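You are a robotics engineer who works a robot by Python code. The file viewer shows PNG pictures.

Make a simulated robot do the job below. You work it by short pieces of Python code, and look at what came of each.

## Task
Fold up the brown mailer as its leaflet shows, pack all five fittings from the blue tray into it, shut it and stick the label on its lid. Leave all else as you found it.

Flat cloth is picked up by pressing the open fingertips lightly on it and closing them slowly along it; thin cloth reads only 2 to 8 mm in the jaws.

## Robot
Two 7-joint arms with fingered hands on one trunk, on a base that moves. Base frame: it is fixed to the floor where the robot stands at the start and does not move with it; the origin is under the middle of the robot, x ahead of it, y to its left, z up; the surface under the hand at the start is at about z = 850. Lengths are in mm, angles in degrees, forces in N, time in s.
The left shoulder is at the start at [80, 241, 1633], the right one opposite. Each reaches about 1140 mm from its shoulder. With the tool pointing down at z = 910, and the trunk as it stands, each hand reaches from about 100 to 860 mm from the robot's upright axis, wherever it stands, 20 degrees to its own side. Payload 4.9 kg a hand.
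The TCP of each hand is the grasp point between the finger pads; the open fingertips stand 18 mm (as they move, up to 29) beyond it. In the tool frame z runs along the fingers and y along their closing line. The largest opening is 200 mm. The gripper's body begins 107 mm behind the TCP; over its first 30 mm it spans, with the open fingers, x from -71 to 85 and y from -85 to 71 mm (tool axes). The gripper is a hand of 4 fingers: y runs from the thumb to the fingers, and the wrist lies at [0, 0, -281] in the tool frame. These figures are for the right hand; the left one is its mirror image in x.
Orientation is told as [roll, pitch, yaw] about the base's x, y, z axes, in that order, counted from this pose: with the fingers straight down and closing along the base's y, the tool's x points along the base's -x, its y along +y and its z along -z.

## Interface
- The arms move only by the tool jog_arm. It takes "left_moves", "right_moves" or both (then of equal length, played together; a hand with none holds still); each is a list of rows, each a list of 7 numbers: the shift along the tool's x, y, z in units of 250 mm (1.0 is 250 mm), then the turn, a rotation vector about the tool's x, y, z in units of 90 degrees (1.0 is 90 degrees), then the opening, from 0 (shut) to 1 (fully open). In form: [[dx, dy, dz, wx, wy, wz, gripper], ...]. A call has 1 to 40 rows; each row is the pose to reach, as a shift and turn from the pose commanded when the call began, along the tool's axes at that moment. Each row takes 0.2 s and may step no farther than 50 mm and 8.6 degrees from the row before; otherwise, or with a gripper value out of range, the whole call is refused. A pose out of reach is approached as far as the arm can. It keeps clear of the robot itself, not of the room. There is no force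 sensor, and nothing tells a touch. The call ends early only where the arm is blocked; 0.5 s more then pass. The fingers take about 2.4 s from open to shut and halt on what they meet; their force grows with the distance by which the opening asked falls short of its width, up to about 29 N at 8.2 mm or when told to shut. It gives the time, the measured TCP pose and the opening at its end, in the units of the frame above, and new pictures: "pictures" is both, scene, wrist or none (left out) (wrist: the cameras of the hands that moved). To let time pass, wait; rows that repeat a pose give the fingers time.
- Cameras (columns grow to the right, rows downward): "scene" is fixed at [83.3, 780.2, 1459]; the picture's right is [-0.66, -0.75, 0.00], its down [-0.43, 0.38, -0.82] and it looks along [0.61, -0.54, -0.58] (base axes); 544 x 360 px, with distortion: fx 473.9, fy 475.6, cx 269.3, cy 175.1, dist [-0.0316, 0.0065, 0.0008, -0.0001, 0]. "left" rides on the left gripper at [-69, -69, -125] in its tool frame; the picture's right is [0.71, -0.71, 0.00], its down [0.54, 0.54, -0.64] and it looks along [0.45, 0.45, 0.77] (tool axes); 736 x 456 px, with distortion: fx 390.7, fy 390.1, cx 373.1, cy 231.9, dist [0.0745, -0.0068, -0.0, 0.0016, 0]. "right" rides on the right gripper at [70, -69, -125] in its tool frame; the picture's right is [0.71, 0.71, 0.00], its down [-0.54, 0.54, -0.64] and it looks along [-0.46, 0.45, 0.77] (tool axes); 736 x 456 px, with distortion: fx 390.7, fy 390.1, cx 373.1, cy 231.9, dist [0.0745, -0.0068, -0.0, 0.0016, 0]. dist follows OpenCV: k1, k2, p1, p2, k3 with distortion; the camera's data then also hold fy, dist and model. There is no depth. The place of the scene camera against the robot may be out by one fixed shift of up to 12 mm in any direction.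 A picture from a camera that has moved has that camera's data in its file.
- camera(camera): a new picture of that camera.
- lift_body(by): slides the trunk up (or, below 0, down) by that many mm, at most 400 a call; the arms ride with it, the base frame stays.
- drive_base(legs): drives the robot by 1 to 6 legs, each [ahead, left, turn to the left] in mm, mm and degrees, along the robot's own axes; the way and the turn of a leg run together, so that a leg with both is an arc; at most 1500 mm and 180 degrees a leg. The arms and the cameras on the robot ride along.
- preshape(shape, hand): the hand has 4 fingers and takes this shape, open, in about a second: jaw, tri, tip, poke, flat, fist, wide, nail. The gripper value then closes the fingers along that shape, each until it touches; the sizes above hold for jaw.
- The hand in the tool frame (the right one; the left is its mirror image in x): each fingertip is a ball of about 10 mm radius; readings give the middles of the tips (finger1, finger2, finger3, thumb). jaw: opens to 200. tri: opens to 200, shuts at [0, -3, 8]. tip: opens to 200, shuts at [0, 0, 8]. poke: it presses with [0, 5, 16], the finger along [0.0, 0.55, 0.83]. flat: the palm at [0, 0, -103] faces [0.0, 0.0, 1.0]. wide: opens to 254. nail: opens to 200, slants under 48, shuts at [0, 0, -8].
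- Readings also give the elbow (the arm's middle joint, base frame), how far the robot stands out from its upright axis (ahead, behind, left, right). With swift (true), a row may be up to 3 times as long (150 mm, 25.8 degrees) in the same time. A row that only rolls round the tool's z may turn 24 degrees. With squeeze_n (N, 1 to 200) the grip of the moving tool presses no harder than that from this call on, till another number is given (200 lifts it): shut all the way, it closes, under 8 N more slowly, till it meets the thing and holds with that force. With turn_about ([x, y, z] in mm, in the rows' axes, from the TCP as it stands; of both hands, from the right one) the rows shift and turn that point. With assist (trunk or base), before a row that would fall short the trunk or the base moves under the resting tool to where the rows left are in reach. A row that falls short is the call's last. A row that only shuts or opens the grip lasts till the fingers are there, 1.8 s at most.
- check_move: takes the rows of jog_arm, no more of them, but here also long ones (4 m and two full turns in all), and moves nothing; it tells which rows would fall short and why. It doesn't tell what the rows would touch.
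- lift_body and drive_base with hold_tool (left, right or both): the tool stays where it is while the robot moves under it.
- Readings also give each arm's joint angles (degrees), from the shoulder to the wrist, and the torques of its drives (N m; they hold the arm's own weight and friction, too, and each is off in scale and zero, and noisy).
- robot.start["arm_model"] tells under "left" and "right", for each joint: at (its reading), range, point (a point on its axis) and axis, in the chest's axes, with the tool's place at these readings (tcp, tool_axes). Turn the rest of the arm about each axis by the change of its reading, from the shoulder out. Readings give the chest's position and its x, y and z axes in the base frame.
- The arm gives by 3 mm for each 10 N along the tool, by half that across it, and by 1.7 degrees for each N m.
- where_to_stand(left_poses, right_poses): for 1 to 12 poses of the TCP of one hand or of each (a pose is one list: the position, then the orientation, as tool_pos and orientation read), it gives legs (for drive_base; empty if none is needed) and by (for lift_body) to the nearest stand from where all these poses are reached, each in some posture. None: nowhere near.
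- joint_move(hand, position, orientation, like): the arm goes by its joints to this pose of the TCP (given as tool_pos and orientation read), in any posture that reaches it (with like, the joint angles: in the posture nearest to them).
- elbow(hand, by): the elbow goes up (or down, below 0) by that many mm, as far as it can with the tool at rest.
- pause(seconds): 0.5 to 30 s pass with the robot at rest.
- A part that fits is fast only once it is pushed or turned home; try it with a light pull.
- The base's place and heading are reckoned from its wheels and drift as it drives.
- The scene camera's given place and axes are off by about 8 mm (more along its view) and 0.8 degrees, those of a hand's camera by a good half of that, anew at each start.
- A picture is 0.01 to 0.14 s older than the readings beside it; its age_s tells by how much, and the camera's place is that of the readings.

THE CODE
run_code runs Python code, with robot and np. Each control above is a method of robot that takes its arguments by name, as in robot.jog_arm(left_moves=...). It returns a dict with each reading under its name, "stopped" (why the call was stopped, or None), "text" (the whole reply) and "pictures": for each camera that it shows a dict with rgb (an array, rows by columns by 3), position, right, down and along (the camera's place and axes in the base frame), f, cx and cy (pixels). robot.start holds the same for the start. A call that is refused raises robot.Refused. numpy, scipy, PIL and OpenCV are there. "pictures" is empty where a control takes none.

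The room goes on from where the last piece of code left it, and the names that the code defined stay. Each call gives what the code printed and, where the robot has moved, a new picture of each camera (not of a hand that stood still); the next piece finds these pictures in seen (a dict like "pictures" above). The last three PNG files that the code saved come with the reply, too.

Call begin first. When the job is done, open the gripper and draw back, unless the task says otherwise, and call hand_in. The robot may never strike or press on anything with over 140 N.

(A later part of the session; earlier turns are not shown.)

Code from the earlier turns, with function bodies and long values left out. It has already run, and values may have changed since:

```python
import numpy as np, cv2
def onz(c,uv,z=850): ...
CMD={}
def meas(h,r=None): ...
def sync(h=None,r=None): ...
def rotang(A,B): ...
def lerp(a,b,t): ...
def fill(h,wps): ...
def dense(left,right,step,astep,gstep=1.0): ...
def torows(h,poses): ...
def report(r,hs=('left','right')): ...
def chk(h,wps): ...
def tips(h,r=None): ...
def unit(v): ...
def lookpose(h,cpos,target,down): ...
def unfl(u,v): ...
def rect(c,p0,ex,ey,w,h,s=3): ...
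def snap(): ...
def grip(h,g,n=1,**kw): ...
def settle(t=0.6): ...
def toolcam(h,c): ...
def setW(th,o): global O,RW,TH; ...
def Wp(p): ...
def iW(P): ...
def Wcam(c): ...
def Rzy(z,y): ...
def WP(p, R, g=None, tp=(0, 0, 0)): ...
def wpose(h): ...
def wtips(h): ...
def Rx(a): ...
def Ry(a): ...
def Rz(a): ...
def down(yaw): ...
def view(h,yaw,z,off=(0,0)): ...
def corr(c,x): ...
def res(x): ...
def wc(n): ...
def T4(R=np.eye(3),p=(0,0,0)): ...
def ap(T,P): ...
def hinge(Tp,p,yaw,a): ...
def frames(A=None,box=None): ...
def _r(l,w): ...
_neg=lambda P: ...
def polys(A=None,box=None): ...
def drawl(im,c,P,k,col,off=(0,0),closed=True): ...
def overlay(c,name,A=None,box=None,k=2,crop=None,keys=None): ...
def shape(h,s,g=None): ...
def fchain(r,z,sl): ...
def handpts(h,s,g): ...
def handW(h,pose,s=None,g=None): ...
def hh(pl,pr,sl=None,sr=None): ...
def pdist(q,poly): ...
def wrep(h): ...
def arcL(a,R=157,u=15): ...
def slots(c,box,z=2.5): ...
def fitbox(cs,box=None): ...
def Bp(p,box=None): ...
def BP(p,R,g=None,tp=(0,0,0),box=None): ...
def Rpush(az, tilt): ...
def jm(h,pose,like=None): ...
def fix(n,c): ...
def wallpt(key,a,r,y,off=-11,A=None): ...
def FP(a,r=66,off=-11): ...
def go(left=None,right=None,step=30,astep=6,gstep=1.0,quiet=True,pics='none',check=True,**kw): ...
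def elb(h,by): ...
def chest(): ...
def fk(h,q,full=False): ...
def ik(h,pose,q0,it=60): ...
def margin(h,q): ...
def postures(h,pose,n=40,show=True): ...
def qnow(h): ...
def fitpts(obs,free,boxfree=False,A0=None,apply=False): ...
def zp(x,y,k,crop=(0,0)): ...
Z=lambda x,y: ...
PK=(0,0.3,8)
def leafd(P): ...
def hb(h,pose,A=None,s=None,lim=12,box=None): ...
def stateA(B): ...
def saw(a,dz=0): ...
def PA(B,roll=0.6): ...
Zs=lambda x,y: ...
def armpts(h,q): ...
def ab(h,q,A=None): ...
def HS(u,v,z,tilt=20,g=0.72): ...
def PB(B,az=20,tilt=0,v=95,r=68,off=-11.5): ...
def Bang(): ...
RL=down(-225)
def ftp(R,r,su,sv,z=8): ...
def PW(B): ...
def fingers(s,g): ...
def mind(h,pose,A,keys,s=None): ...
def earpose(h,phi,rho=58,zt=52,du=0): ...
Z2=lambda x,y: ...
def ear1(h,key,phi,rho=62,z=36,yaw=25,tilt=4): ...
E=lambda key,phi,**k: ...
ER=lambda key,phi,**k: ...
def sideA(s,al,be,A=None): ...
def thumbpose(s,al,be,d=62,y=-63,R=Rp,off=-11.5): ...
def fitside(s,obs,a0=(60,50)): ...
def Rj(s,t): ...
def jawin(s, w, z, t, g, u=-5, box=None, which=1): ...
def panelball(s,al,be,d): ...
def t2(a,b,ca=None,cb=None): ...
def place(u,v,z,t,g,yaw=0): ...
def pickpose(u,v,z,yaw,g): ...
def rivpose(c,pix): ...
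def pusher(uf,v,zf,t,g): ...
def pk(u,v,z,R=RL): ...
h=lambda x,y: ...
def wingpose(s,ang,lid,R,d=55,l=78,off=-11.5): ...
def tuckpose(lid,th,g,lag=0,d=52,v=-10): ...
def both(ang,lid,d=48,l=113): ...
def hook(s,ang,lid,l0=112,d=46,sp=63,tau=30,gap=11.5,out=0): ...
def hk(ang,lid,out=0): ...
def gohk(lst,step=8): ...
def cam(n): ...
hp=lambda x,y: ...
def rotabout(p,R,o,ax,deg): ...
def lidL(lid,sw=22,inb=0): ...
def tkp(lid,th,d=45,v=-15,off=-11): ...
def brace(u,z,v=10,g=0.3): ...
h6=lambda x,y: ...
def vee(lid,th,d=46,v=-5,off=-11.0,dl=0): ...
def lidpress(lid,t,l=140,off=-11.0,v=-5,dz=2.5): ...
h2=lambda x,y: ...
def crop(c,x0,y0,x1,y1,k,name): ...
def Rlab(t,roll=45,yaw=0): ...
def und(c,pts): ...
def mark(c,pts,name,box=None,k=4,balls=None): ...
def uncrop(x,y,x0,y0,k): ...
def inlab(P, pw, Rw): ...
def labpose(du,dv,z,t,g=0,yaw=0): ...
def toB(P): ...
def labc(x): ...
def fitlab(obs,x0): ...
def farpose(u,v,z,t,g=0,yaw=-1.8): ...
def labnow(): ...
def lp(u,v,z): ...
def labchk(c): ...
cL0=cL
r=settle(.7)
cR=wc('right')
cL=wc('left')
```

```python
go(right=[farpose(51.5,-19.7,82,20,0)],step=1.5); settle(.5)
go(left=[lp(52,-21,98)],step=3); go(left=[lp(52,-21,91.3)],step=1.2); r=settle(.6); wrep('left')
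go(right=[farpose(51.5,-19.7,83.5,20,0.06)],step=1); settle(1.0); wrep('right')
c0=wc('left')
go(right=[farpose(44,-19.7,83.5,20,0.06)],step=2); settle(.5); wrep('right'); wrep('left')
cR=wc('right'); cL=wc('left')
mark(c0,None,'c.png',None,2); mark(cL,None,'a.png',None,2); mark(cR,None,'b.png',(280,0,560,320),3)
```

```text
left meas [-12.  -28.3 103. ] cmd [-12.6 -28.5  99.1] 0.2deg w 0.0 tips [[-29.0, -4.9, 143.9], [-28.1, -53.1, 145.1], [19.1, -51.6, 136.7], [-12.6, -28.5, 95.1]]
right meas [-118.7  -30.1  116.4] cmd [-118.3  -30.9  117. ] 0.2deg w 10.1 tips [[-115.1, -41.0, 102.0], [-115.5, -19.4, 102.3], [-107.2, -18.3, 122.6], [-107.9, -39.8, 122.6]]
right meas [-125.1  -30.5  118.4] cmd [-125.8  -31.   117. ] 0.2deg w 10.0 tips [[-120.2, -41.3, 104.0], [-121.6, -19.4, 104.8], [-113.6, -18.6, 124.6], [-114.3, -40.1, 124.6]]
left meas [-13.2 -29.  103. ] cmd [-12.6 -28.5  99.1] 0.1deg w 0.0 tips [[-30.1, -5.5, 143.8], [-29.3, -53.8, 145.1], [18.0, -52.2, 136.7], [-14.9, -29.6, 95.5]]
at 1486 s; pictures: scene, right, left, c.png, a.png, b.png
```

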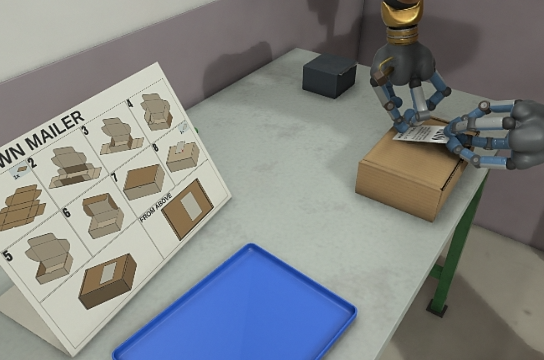

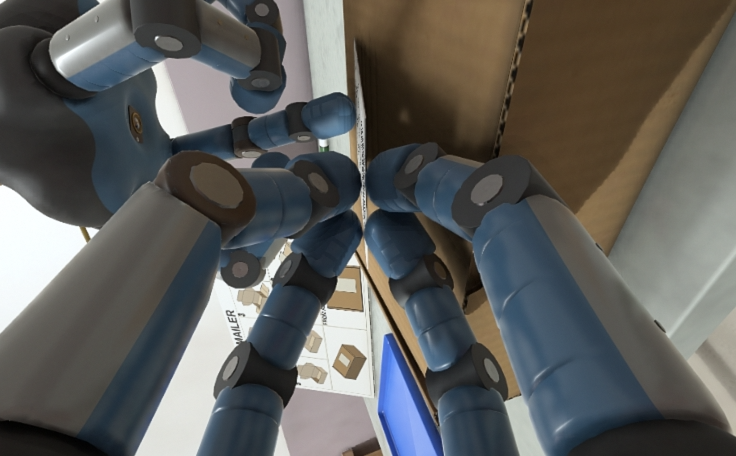

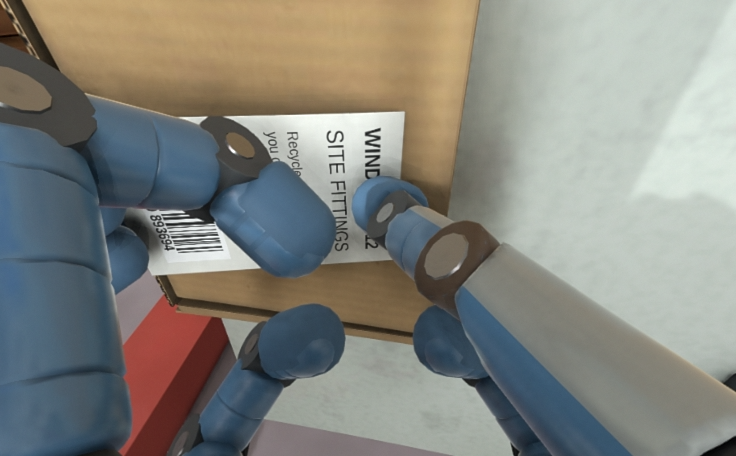

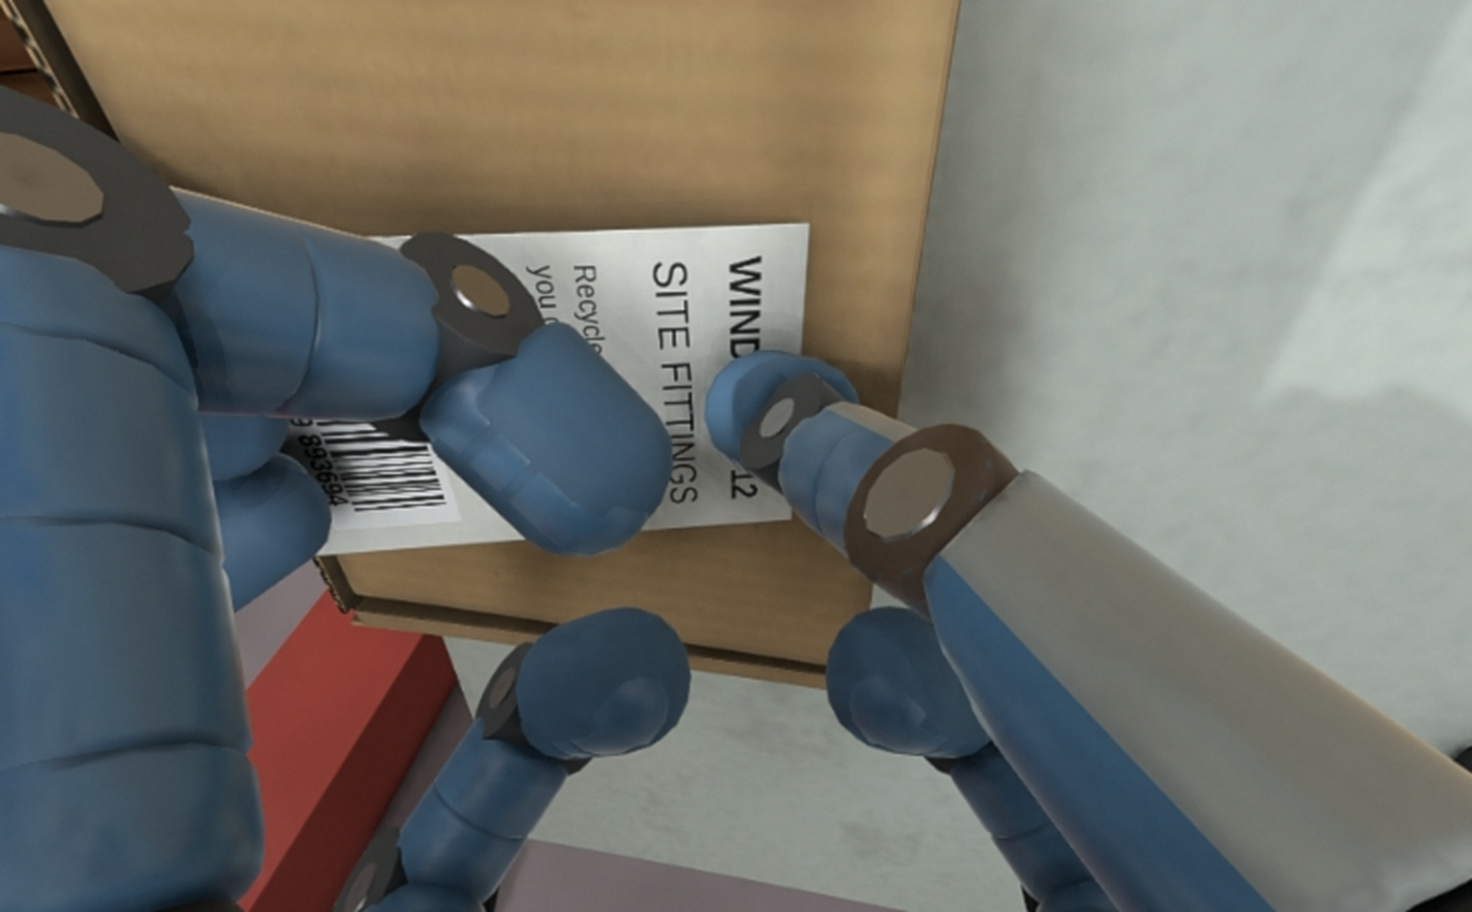

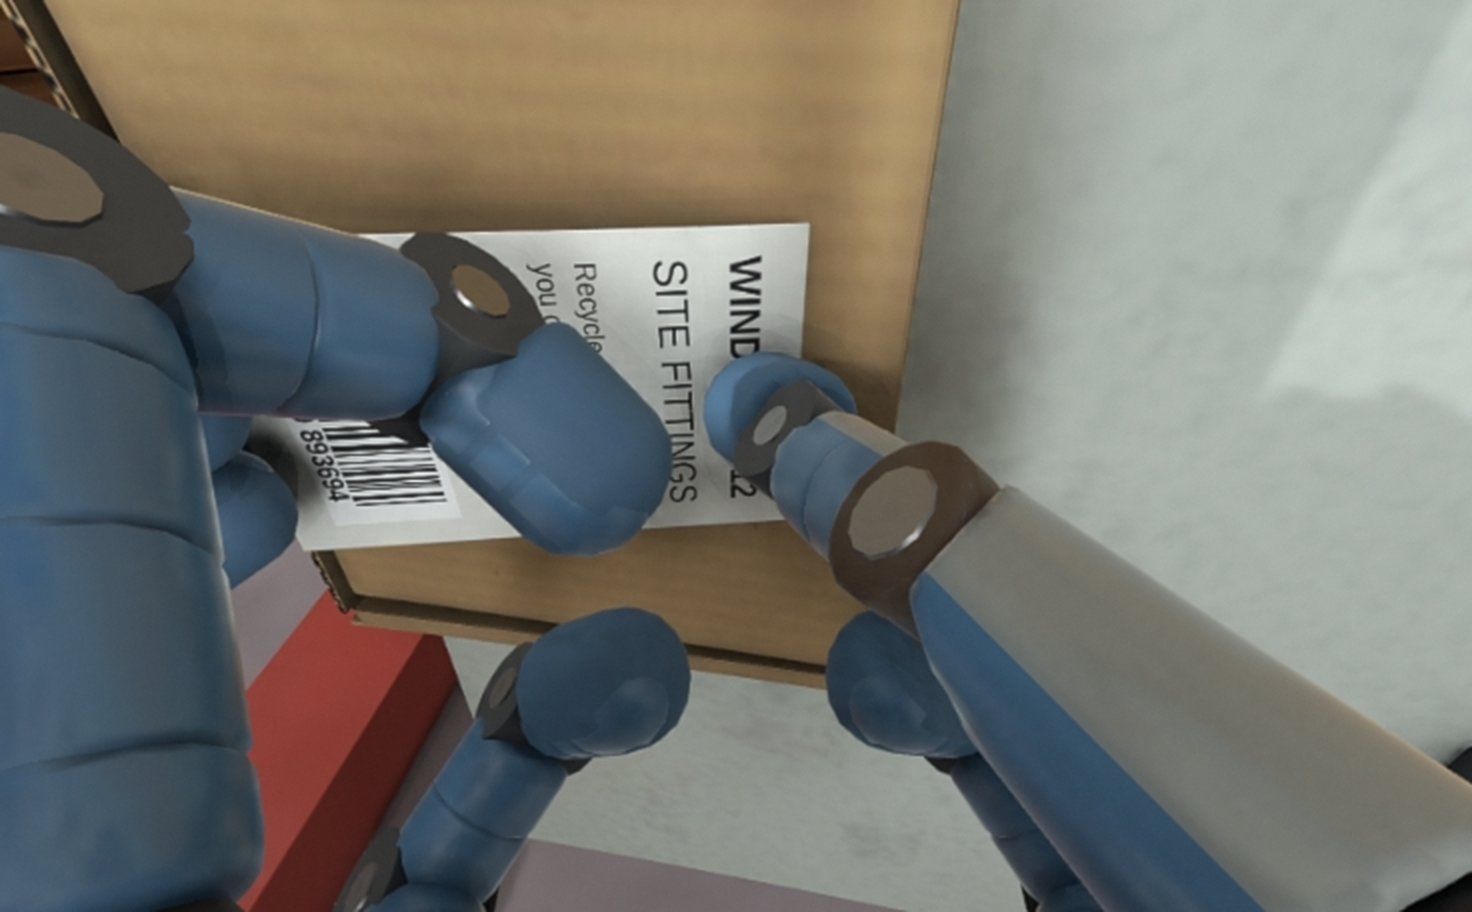

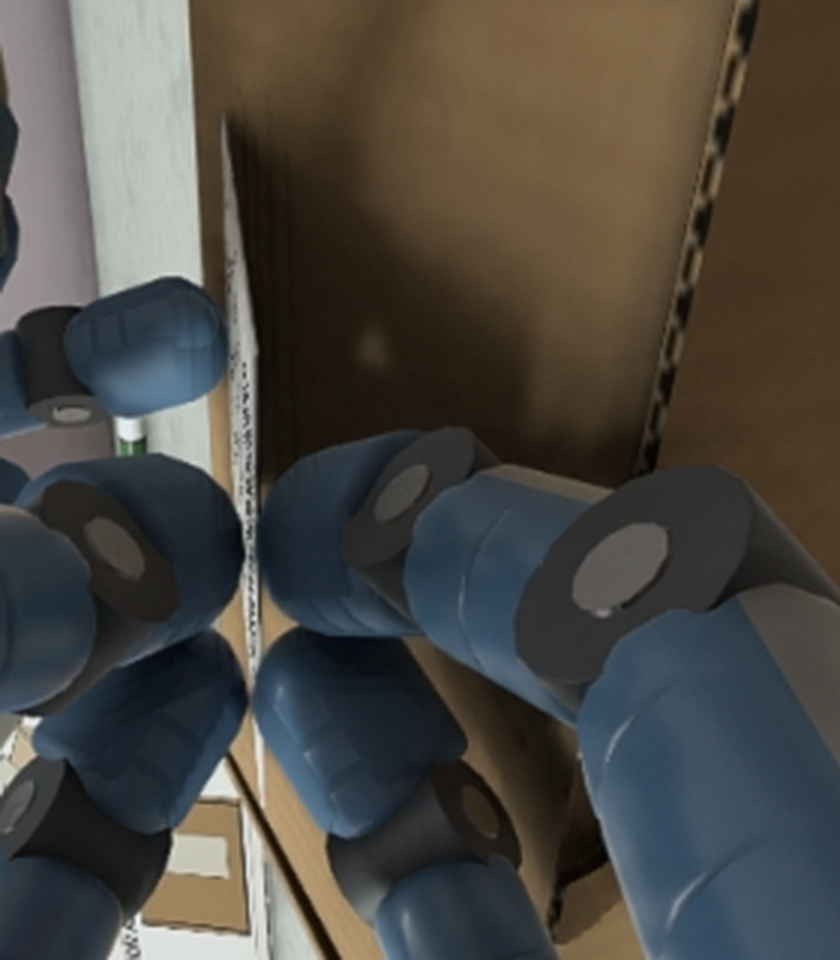

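```python
go(left=[lp(52,-21,92.3)],right=[farpose(41,-19.7,83,20,0.06)],step=1)
go(right=[farpose(30,-19.7,83,20,0.06)],step=1.5); settle(.8); wrep('left')
cR=wc('right'); cL=wc('left')
mark(cL,None,'a.png',None,2); mark(cR,None,'b.png',(280,0,560,320),3)
```

```text
left meas [-13.2 -29.4 101.9] cmd [-12.6 -28.5 100.1] 0.1deg w 0.0 tips [[-30.1, -5.9, 142.7], [-29.2, -54.2, 144.0], [18.0, -52.6, 135.6], [-14.0, -29.4, 92.9]]
at 1490 s; pictures: scene, right, a.png, b.png
```

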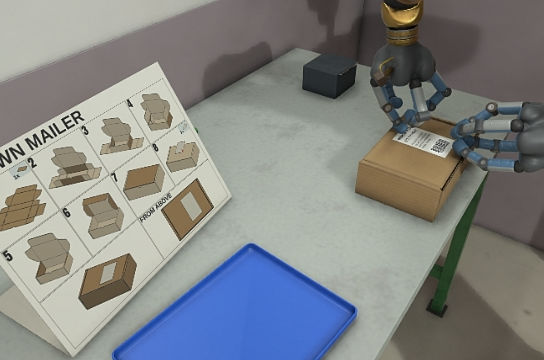

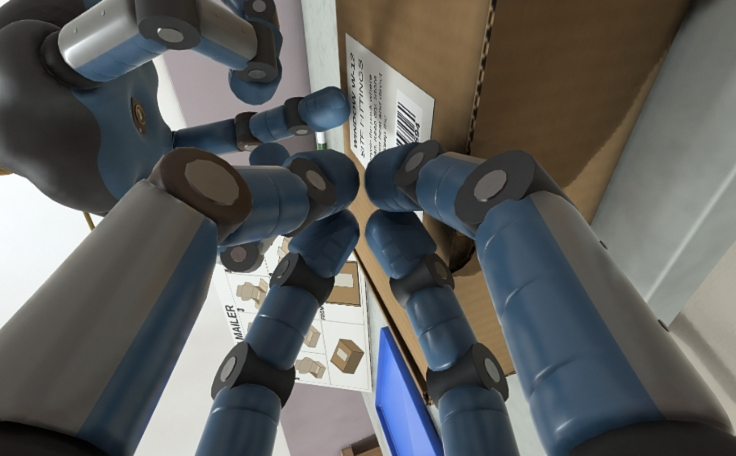

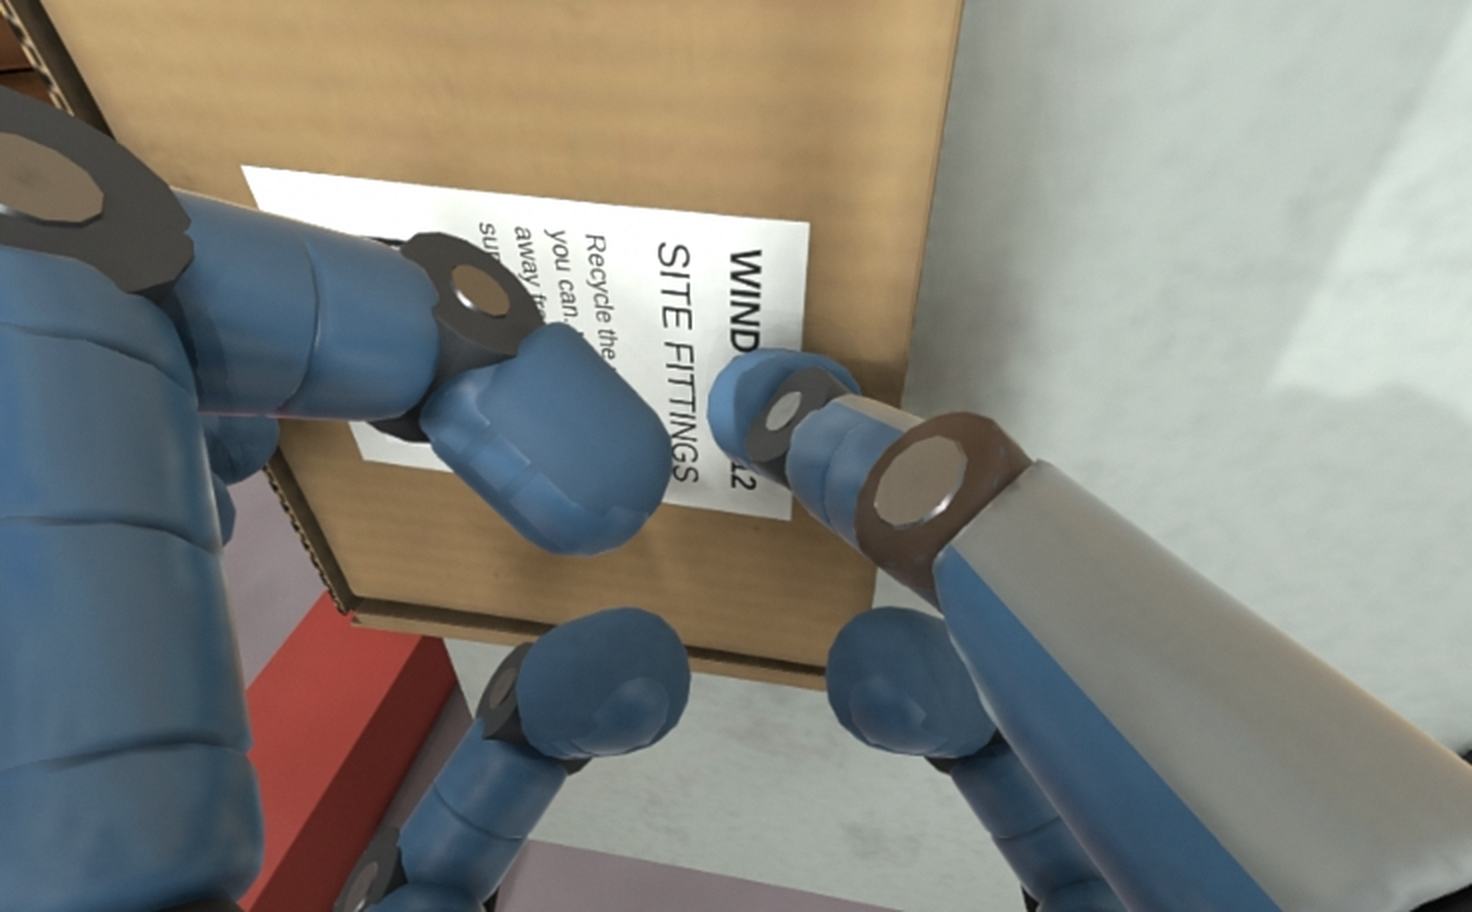

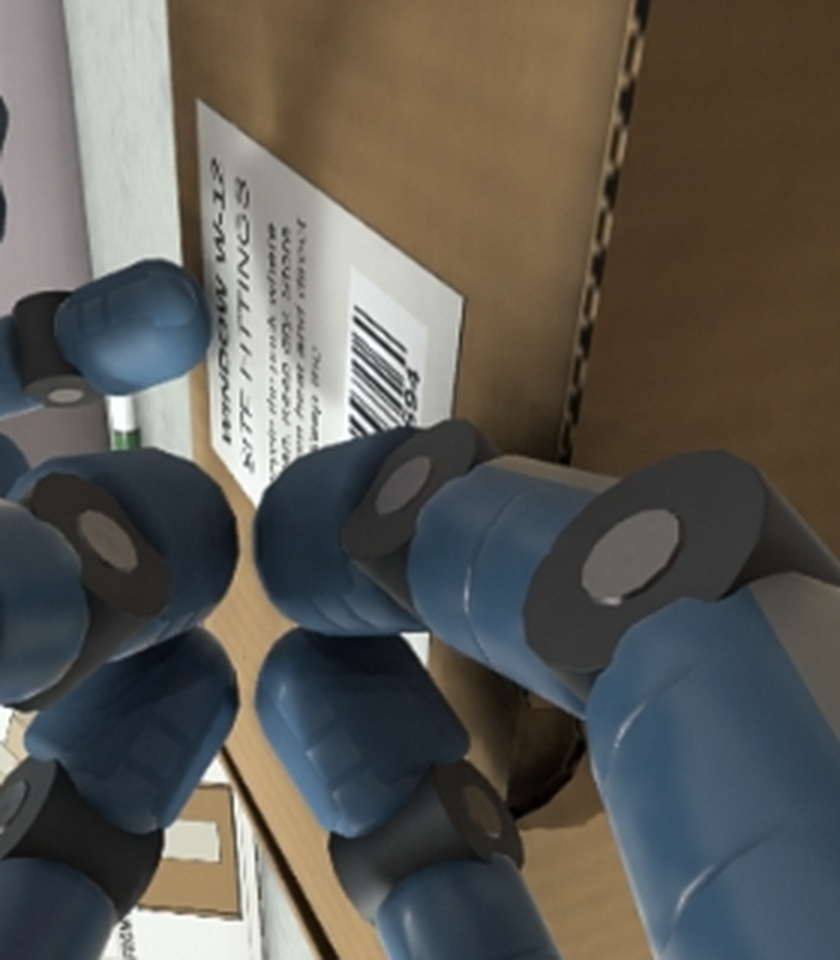

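```python
Q4=[toB(onz(cL,h2(*xy),81.5)[0]) for xy in [(241,165),(810,222),(790,520),(365,461)]]; print(np.round(Q4,1),np.mean(Q4,0).round(1))
go(right=[farpose(10,-19.7,100,20,0.06),farpose(-25,-60,135,22,0.3)],step=8)
go(left=[lp(52,-21,120),BP([10,60,250],RL,None,PK)],step=15); settle(.6)
cL=wc('left'); cR=wc('right'); mark(cL,None,'a.png',None,2); print(qnow('right'))
```

```text
[[-53.3  17.3  81.5]
 [ 59.1  14.   81.5]
 [ 57.5 -62.   81.5]
 [-54.1 -57.8  81.5]] [  2.3 -22.1  81.5]
[  77.3   35.7 -142.4  133.2  -43.9  -81.6  -62. ]
at 1497 s; pictures: scene, right, left, a.png
```

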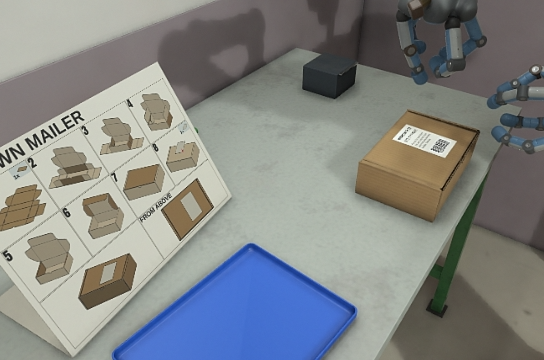

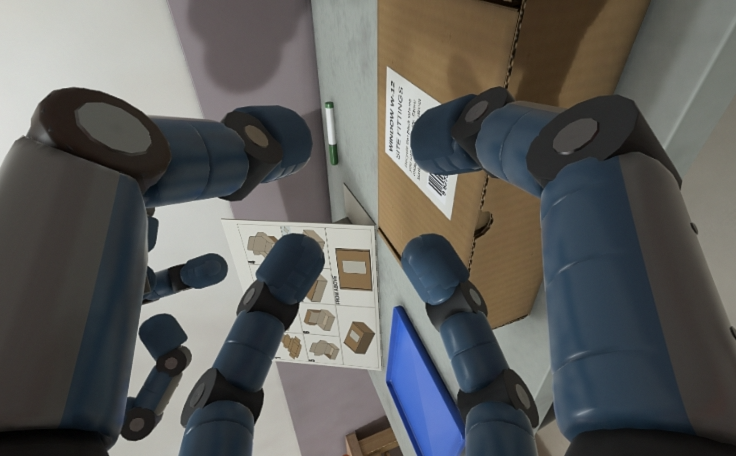

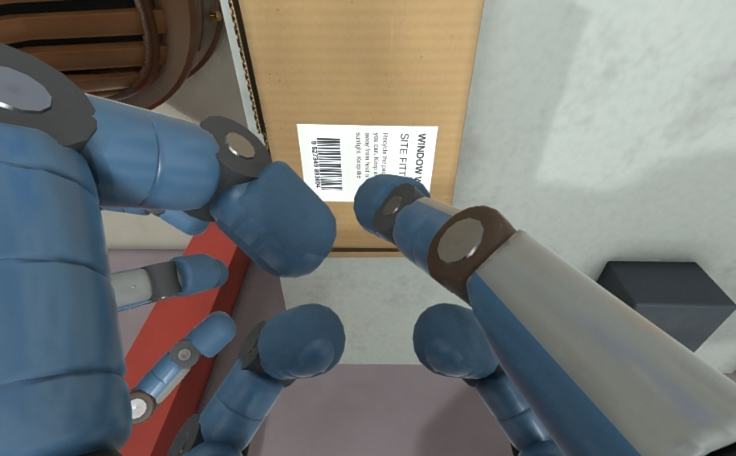

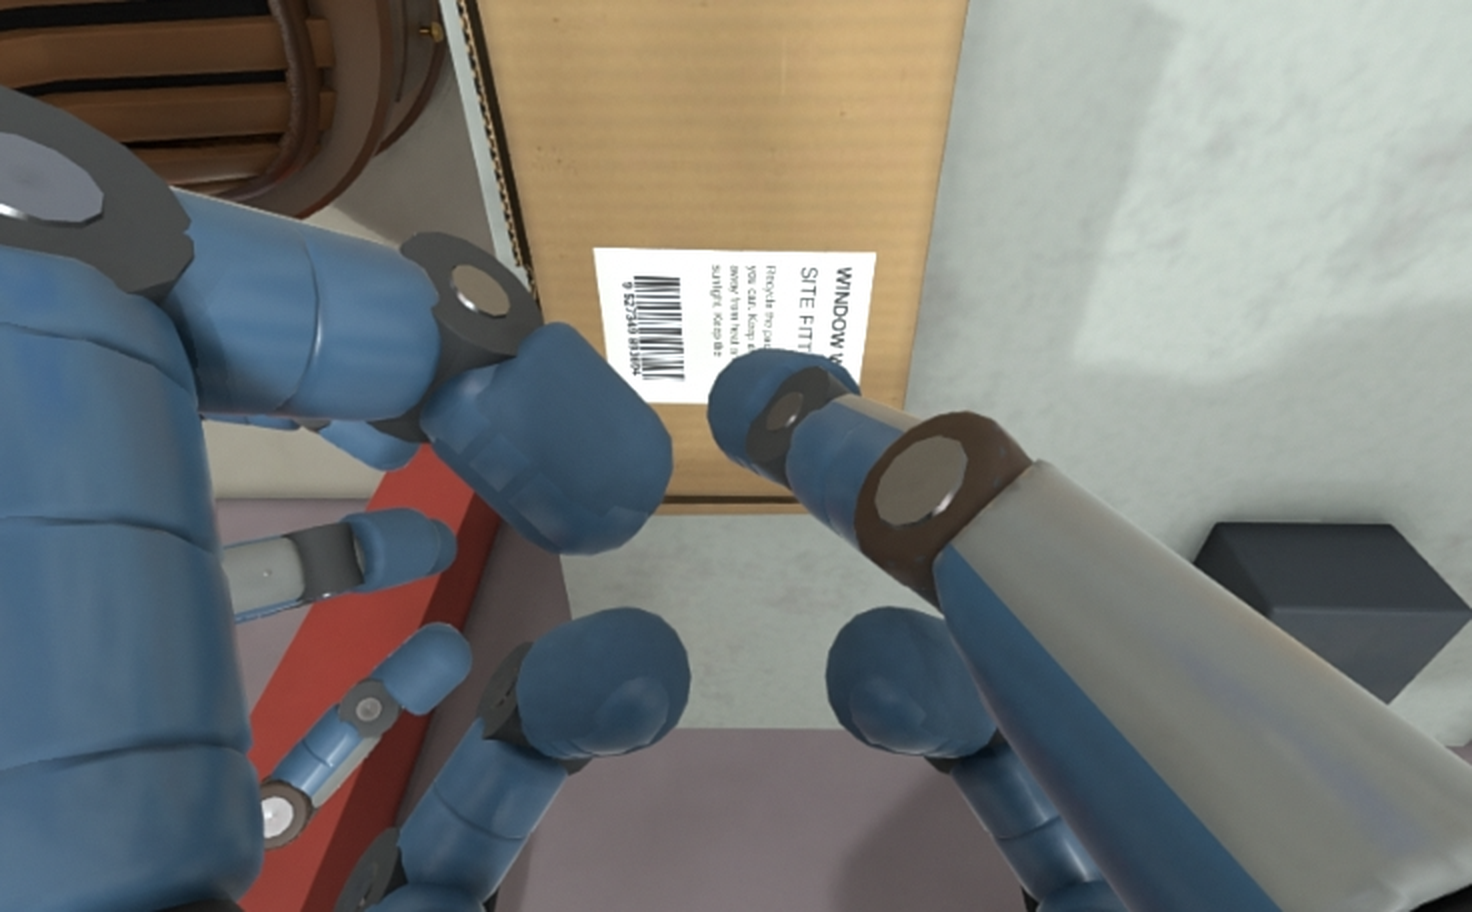

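```python
PR=[WP([-170,-160,200],Rlab(25,45,5),.3),WP([-130,-270,190],Rlab(25,45,12),1)]
print(robot.check_move(right_moves=torows('right',PR))['text'][:200],[hb('right',p) for p in PR])
go(right=PR,step=20); settle(.5); cR0=wc('right')
def press(u,v,zs,hold=.8,zup=104):
    go(left=[lp(u,v,zup)],step=15); go(left=[lp(u,v,95)],step=4); r=settle(.5)
    base=toB(wtips('left')[3])[2]-95; out=[]
    for z in zs:
        go(left=[lp(u,v,z)],step=1.5); r=settle(hold); t=toB(wtips('left')[3]); pz=wpose('left')[0][2]-iW(CMD['left'][0])[2]
        out.append((z,t.round(1).tolist(),round(pz,1),round(r['left_joint torques'][1],1)))
    print((u,v),'free offset',round(base,1),out)
go(left=[lp(40,-10,150)],step=20)
press(44,-21,[91,89,87.5])
cR=wc('right'); mark(cR0,None,'a.png',None,2); mark(cR,None,'b.png',None,2)
```

```text
every row is in reach
right fingertips at the last pose, as now bent (base frame): [[498.0, -305.0, 1011.0], [475.0, -254.0, 1011.0], [496.0, -245.0, 1061.0], [520.0, -295.0, 1062.0]] [[], []]
(44, -21) free offset 0.7 [(91, [44.3, -20.8, 93.1], np.float64(0.0), 36.2), (89, [43.1, -21.6, 92.4], np.float64(0.0), 34.0), (87.5, [43.8, -21.8, 92.9], np.float64(0.0), 33.7)]
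at 1510 s; pictures: scene, right, left, a.png, b.png
```

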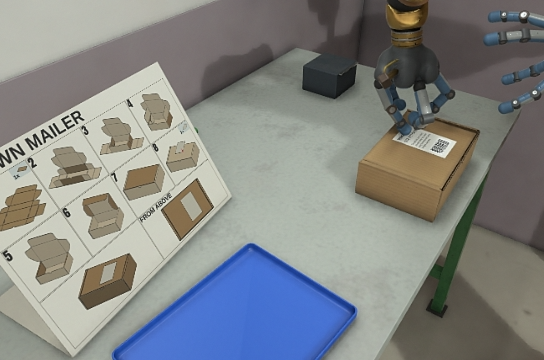

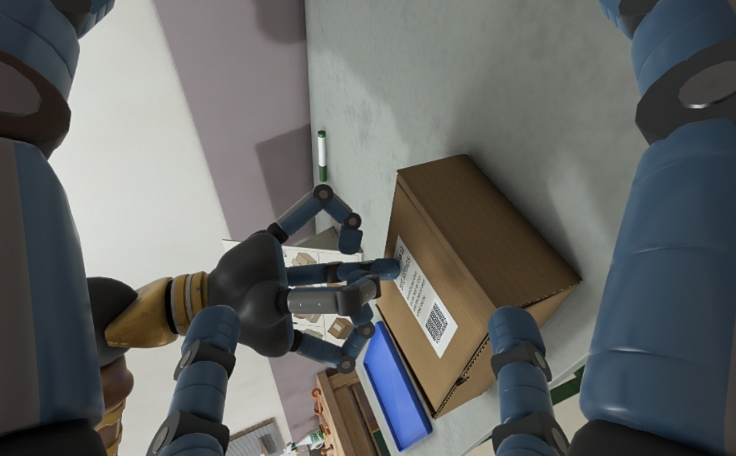

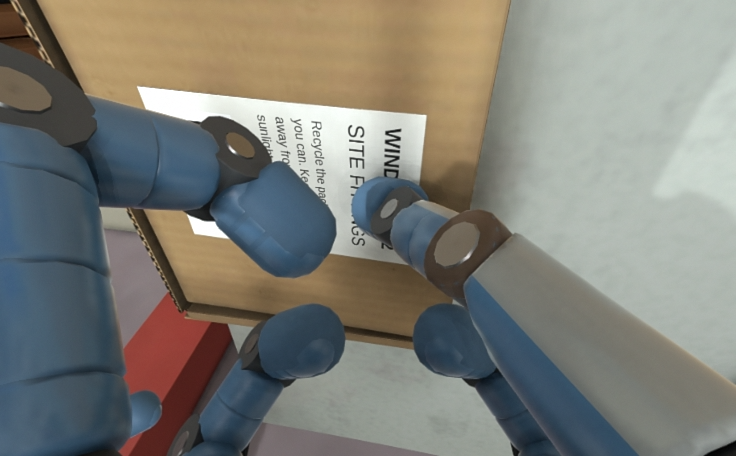

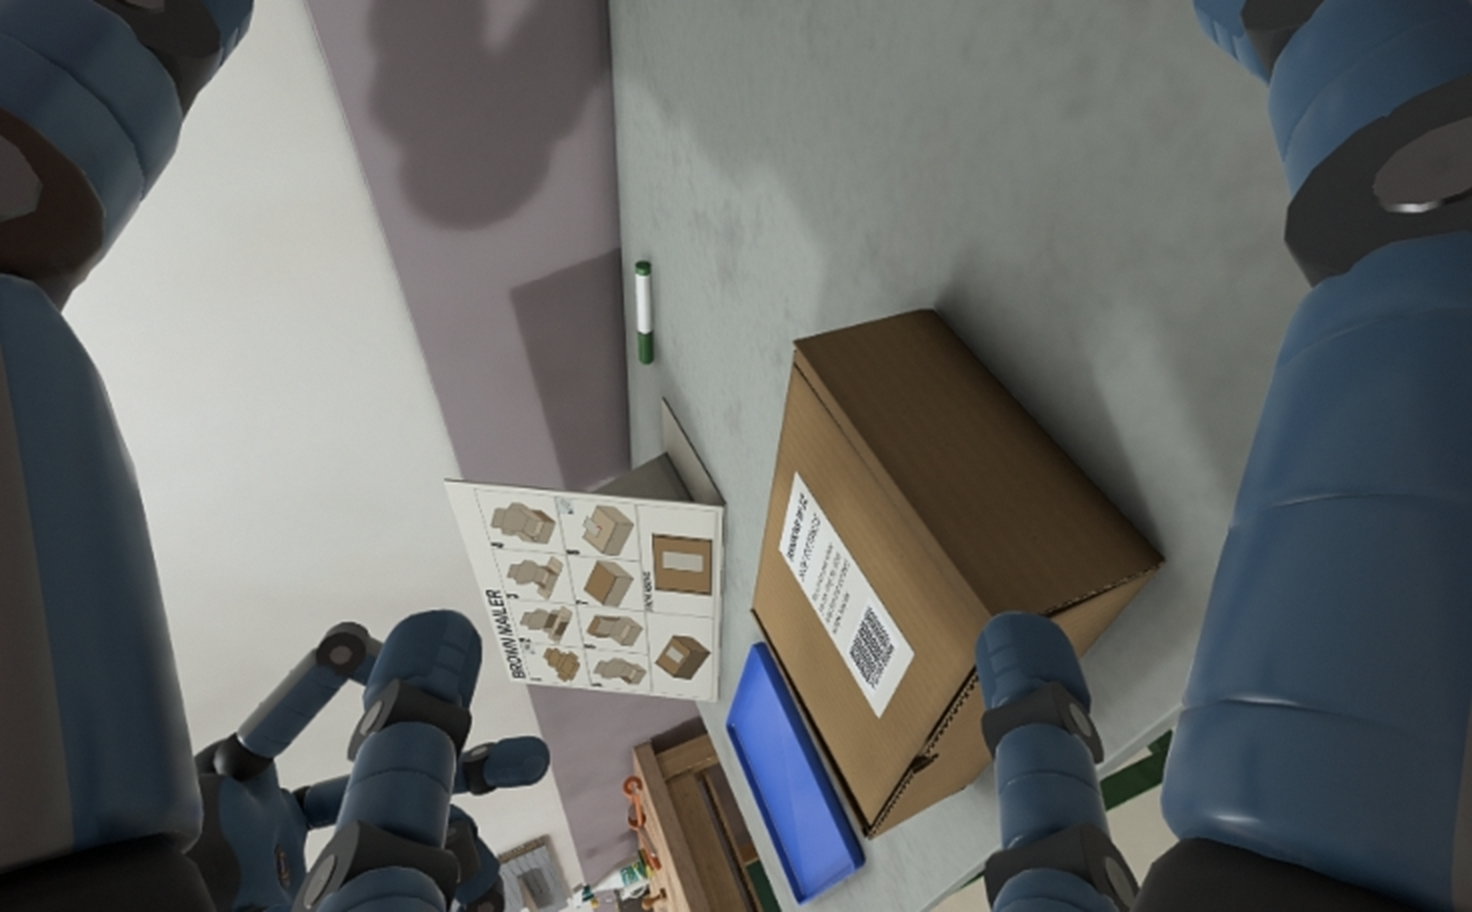

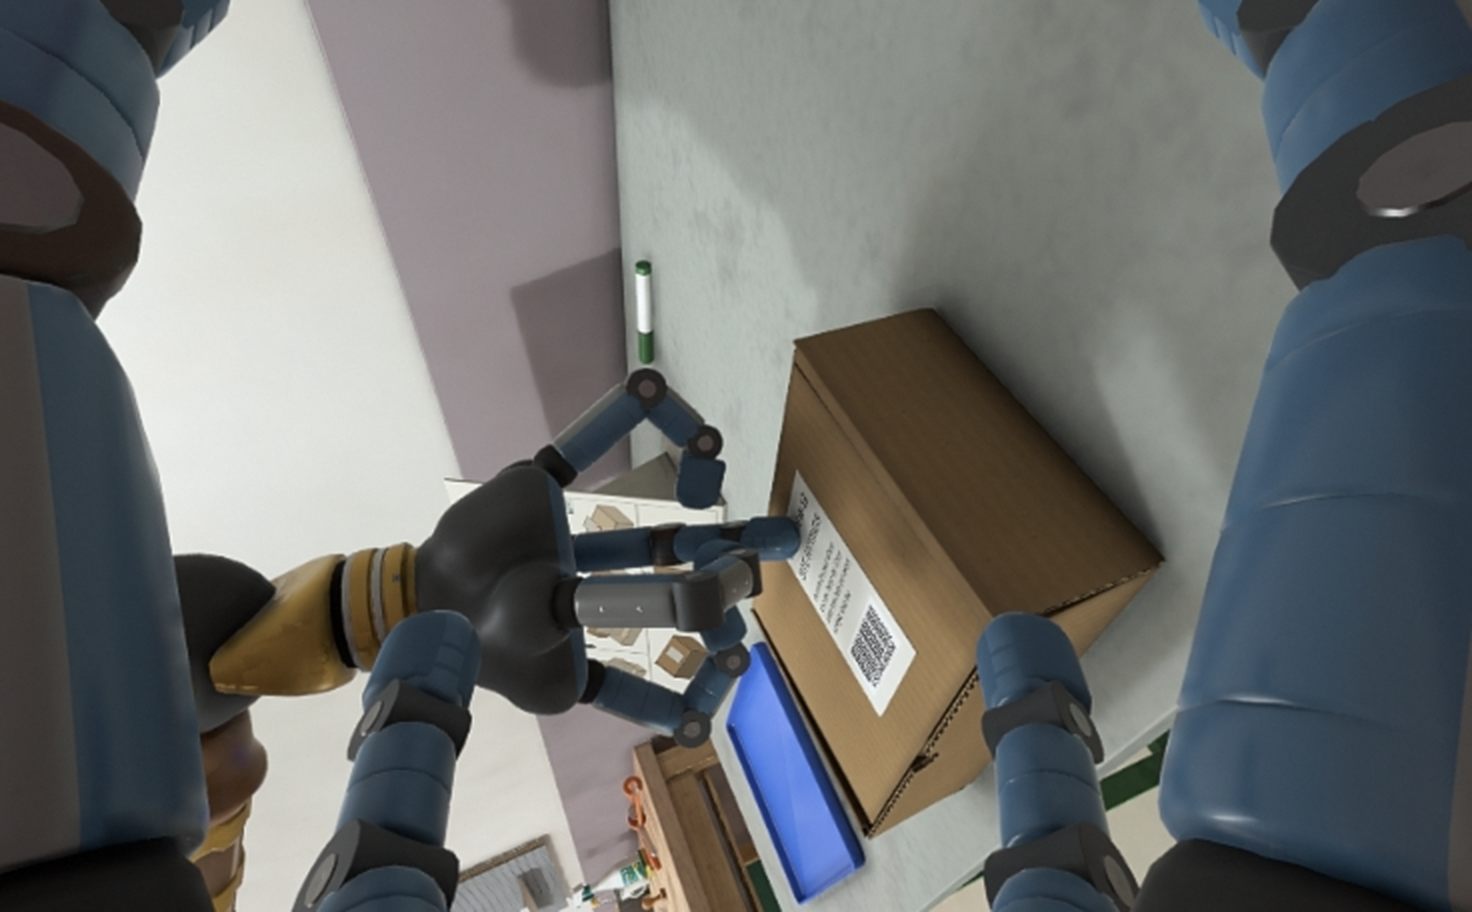

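```python
def press(u,v,zs,hold=.8,zup=103):
    p,R=wpose('left'); b=toB(p+R@np.array(PK))
    if b[2]<zup-1: go(left=[lp(b[0],b[1],zup)],step=5)
    go(left=[lp(u,v,zup)],step=15); go(left=[lp(u,v,96)],step=4); r=settle(.5)
    base=toB(wtips('left')[3])[2]-96; out=[round(r['left_joint torques'][1],1)]
    for z in zs:
        go(left=[lp(u,v,z)],step=1.5); r=settle(hold); t=toB(wtips('left')[3])
        out.append((z,t.round(1).tolist(),round(r['left_joint torques'][1],1)))
    print((u,v),'free offset',round(base,1),out)
press(2,-21,[91,89,87])
cR=wc('right'); mark(cR0,None,'a.png',(360,140,600,430),4); mark(cR,None,'b.png',(360,140,600,430),4)
```

```text
(2, -21) free offset 0.2 [34.5, (91, [4.1, -19.3, 94.2], 34.0), (89, [1.4, -21.1, 91.9], 34.8), (87, [3.2, -20.9, 92.5], 31.3)]
at 1519 s; pictures: scene, left, a.png, b.png
```

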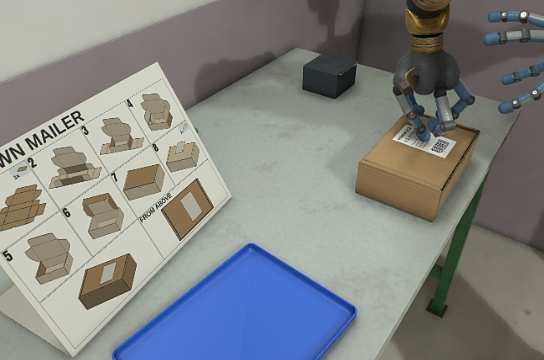

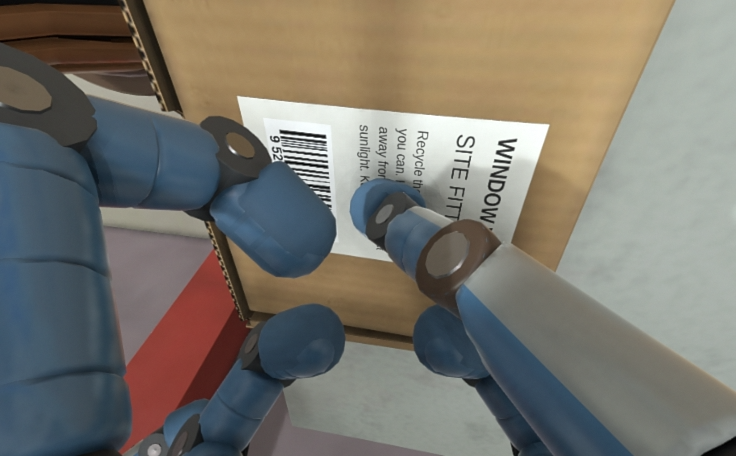

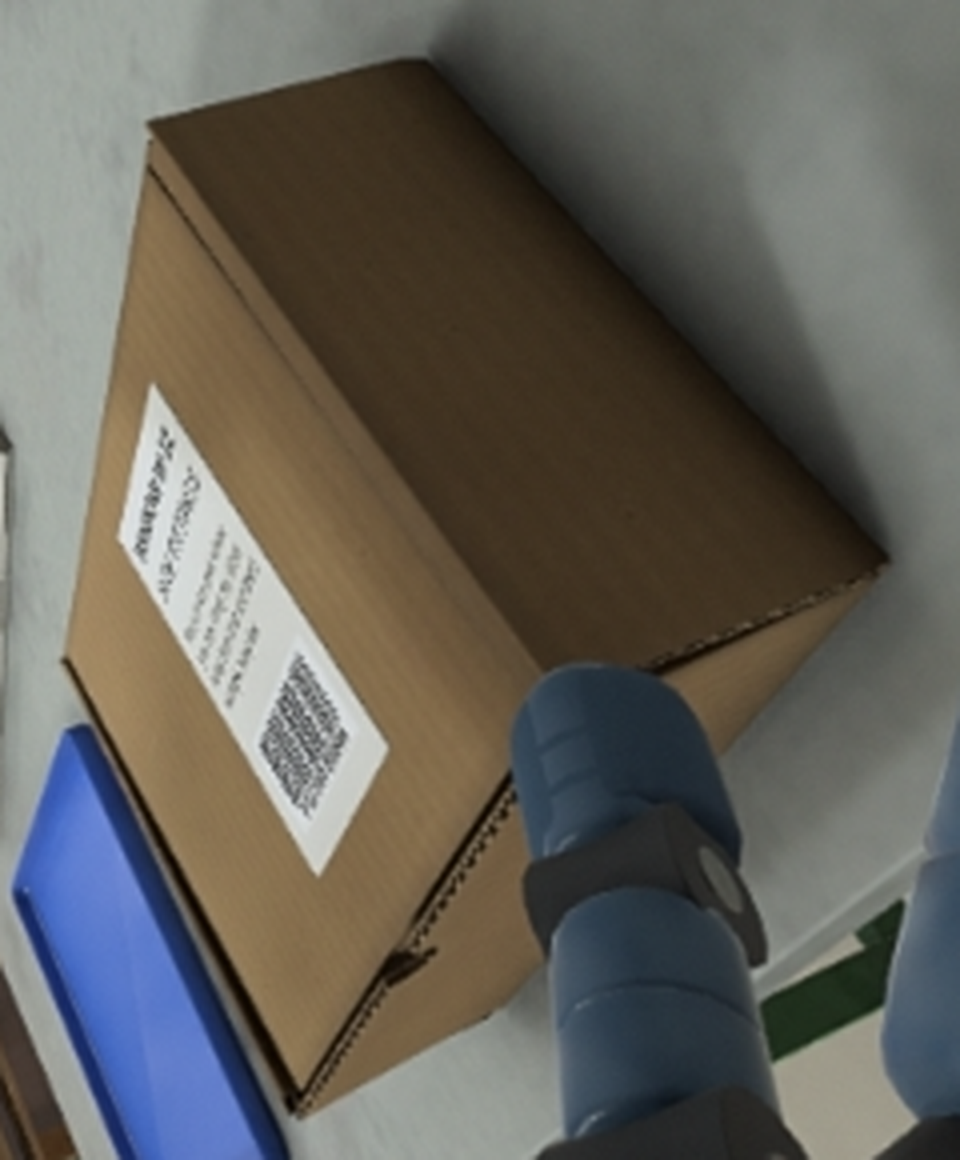

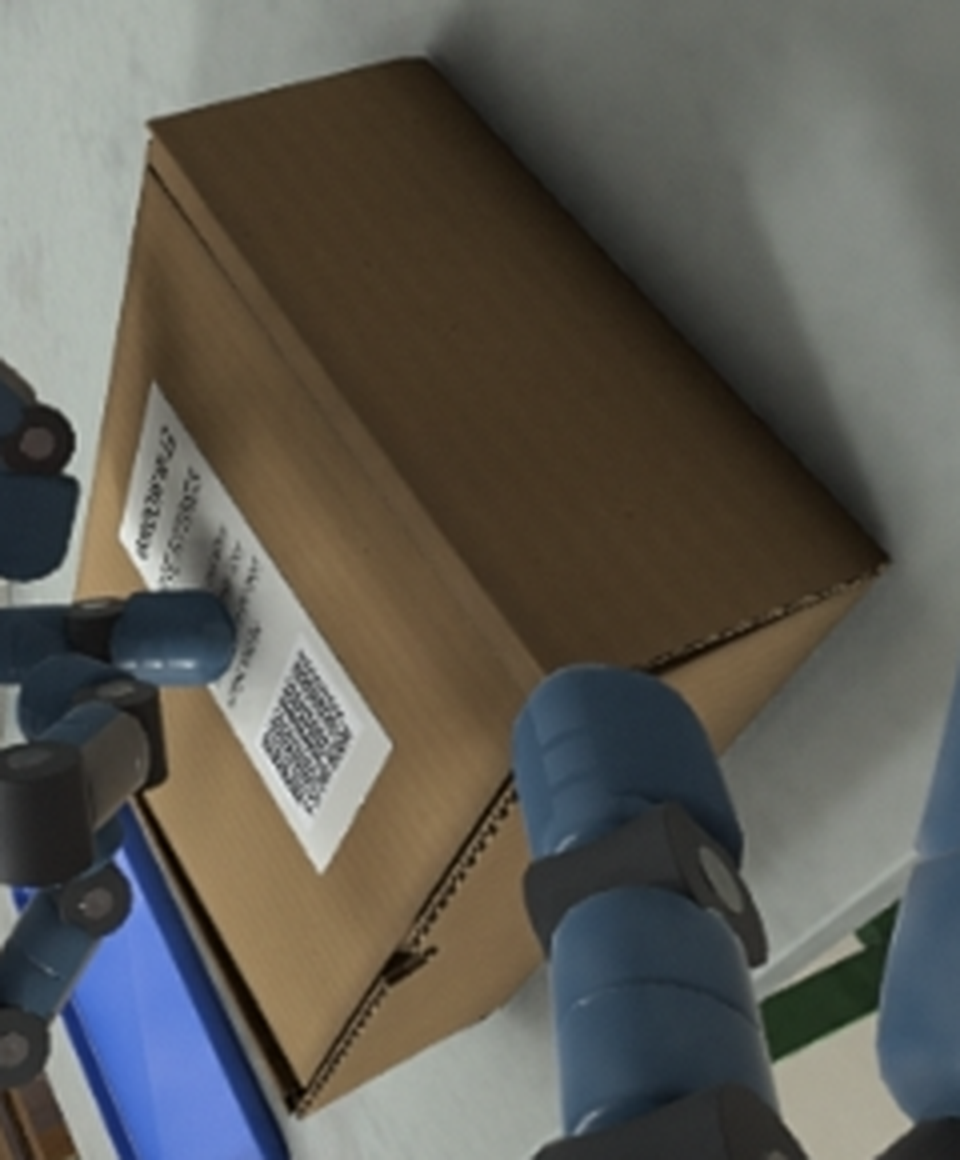

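```python
go(left=[lp(2,-21,85.8)],step=1); r=settle(1.2); print(toB(wtips('left')[3]).round(1),r['left_joint torques'][1])
for u,v,z in [(2,4,87),(46,3,87),(46,-47,87),(2,-46,87),(24,-21,87),(-20,-21,87)]:
    press(u,v,[z],hold=1.0)
cR=wc('right'); mark(cR,None,'b.png',(360,140,600,430),4)
```

```text
[  2.  -22.1  91.8] 30.04
(2, 4) free offset 0.6 [34.1, (87, [1.8, 4.4, 91.4], 31.6)]
(46, 3) free offset -0.6 [35.7, (87, [47.3, 3.4, 91.6], 32.0)]
(46, -47) free offset 0.8 [37.2, (87, [47.6, -46.7, 93.1], 32.1)]
(2, -46) free offset 1.6 [35.2, (87, [1.3, -45.0, 90.5], 33.4)]
(24, -21) free offset 1.4 [35.0, (87, [24.8, -21.5, 91.9], 31.2)]
(-20, -21) free offset 1.5 [33.9, (87, [-18.9, -21.3, 89.3], 31.0)]
at 1556 s; pictures: scene, left, b.png
```

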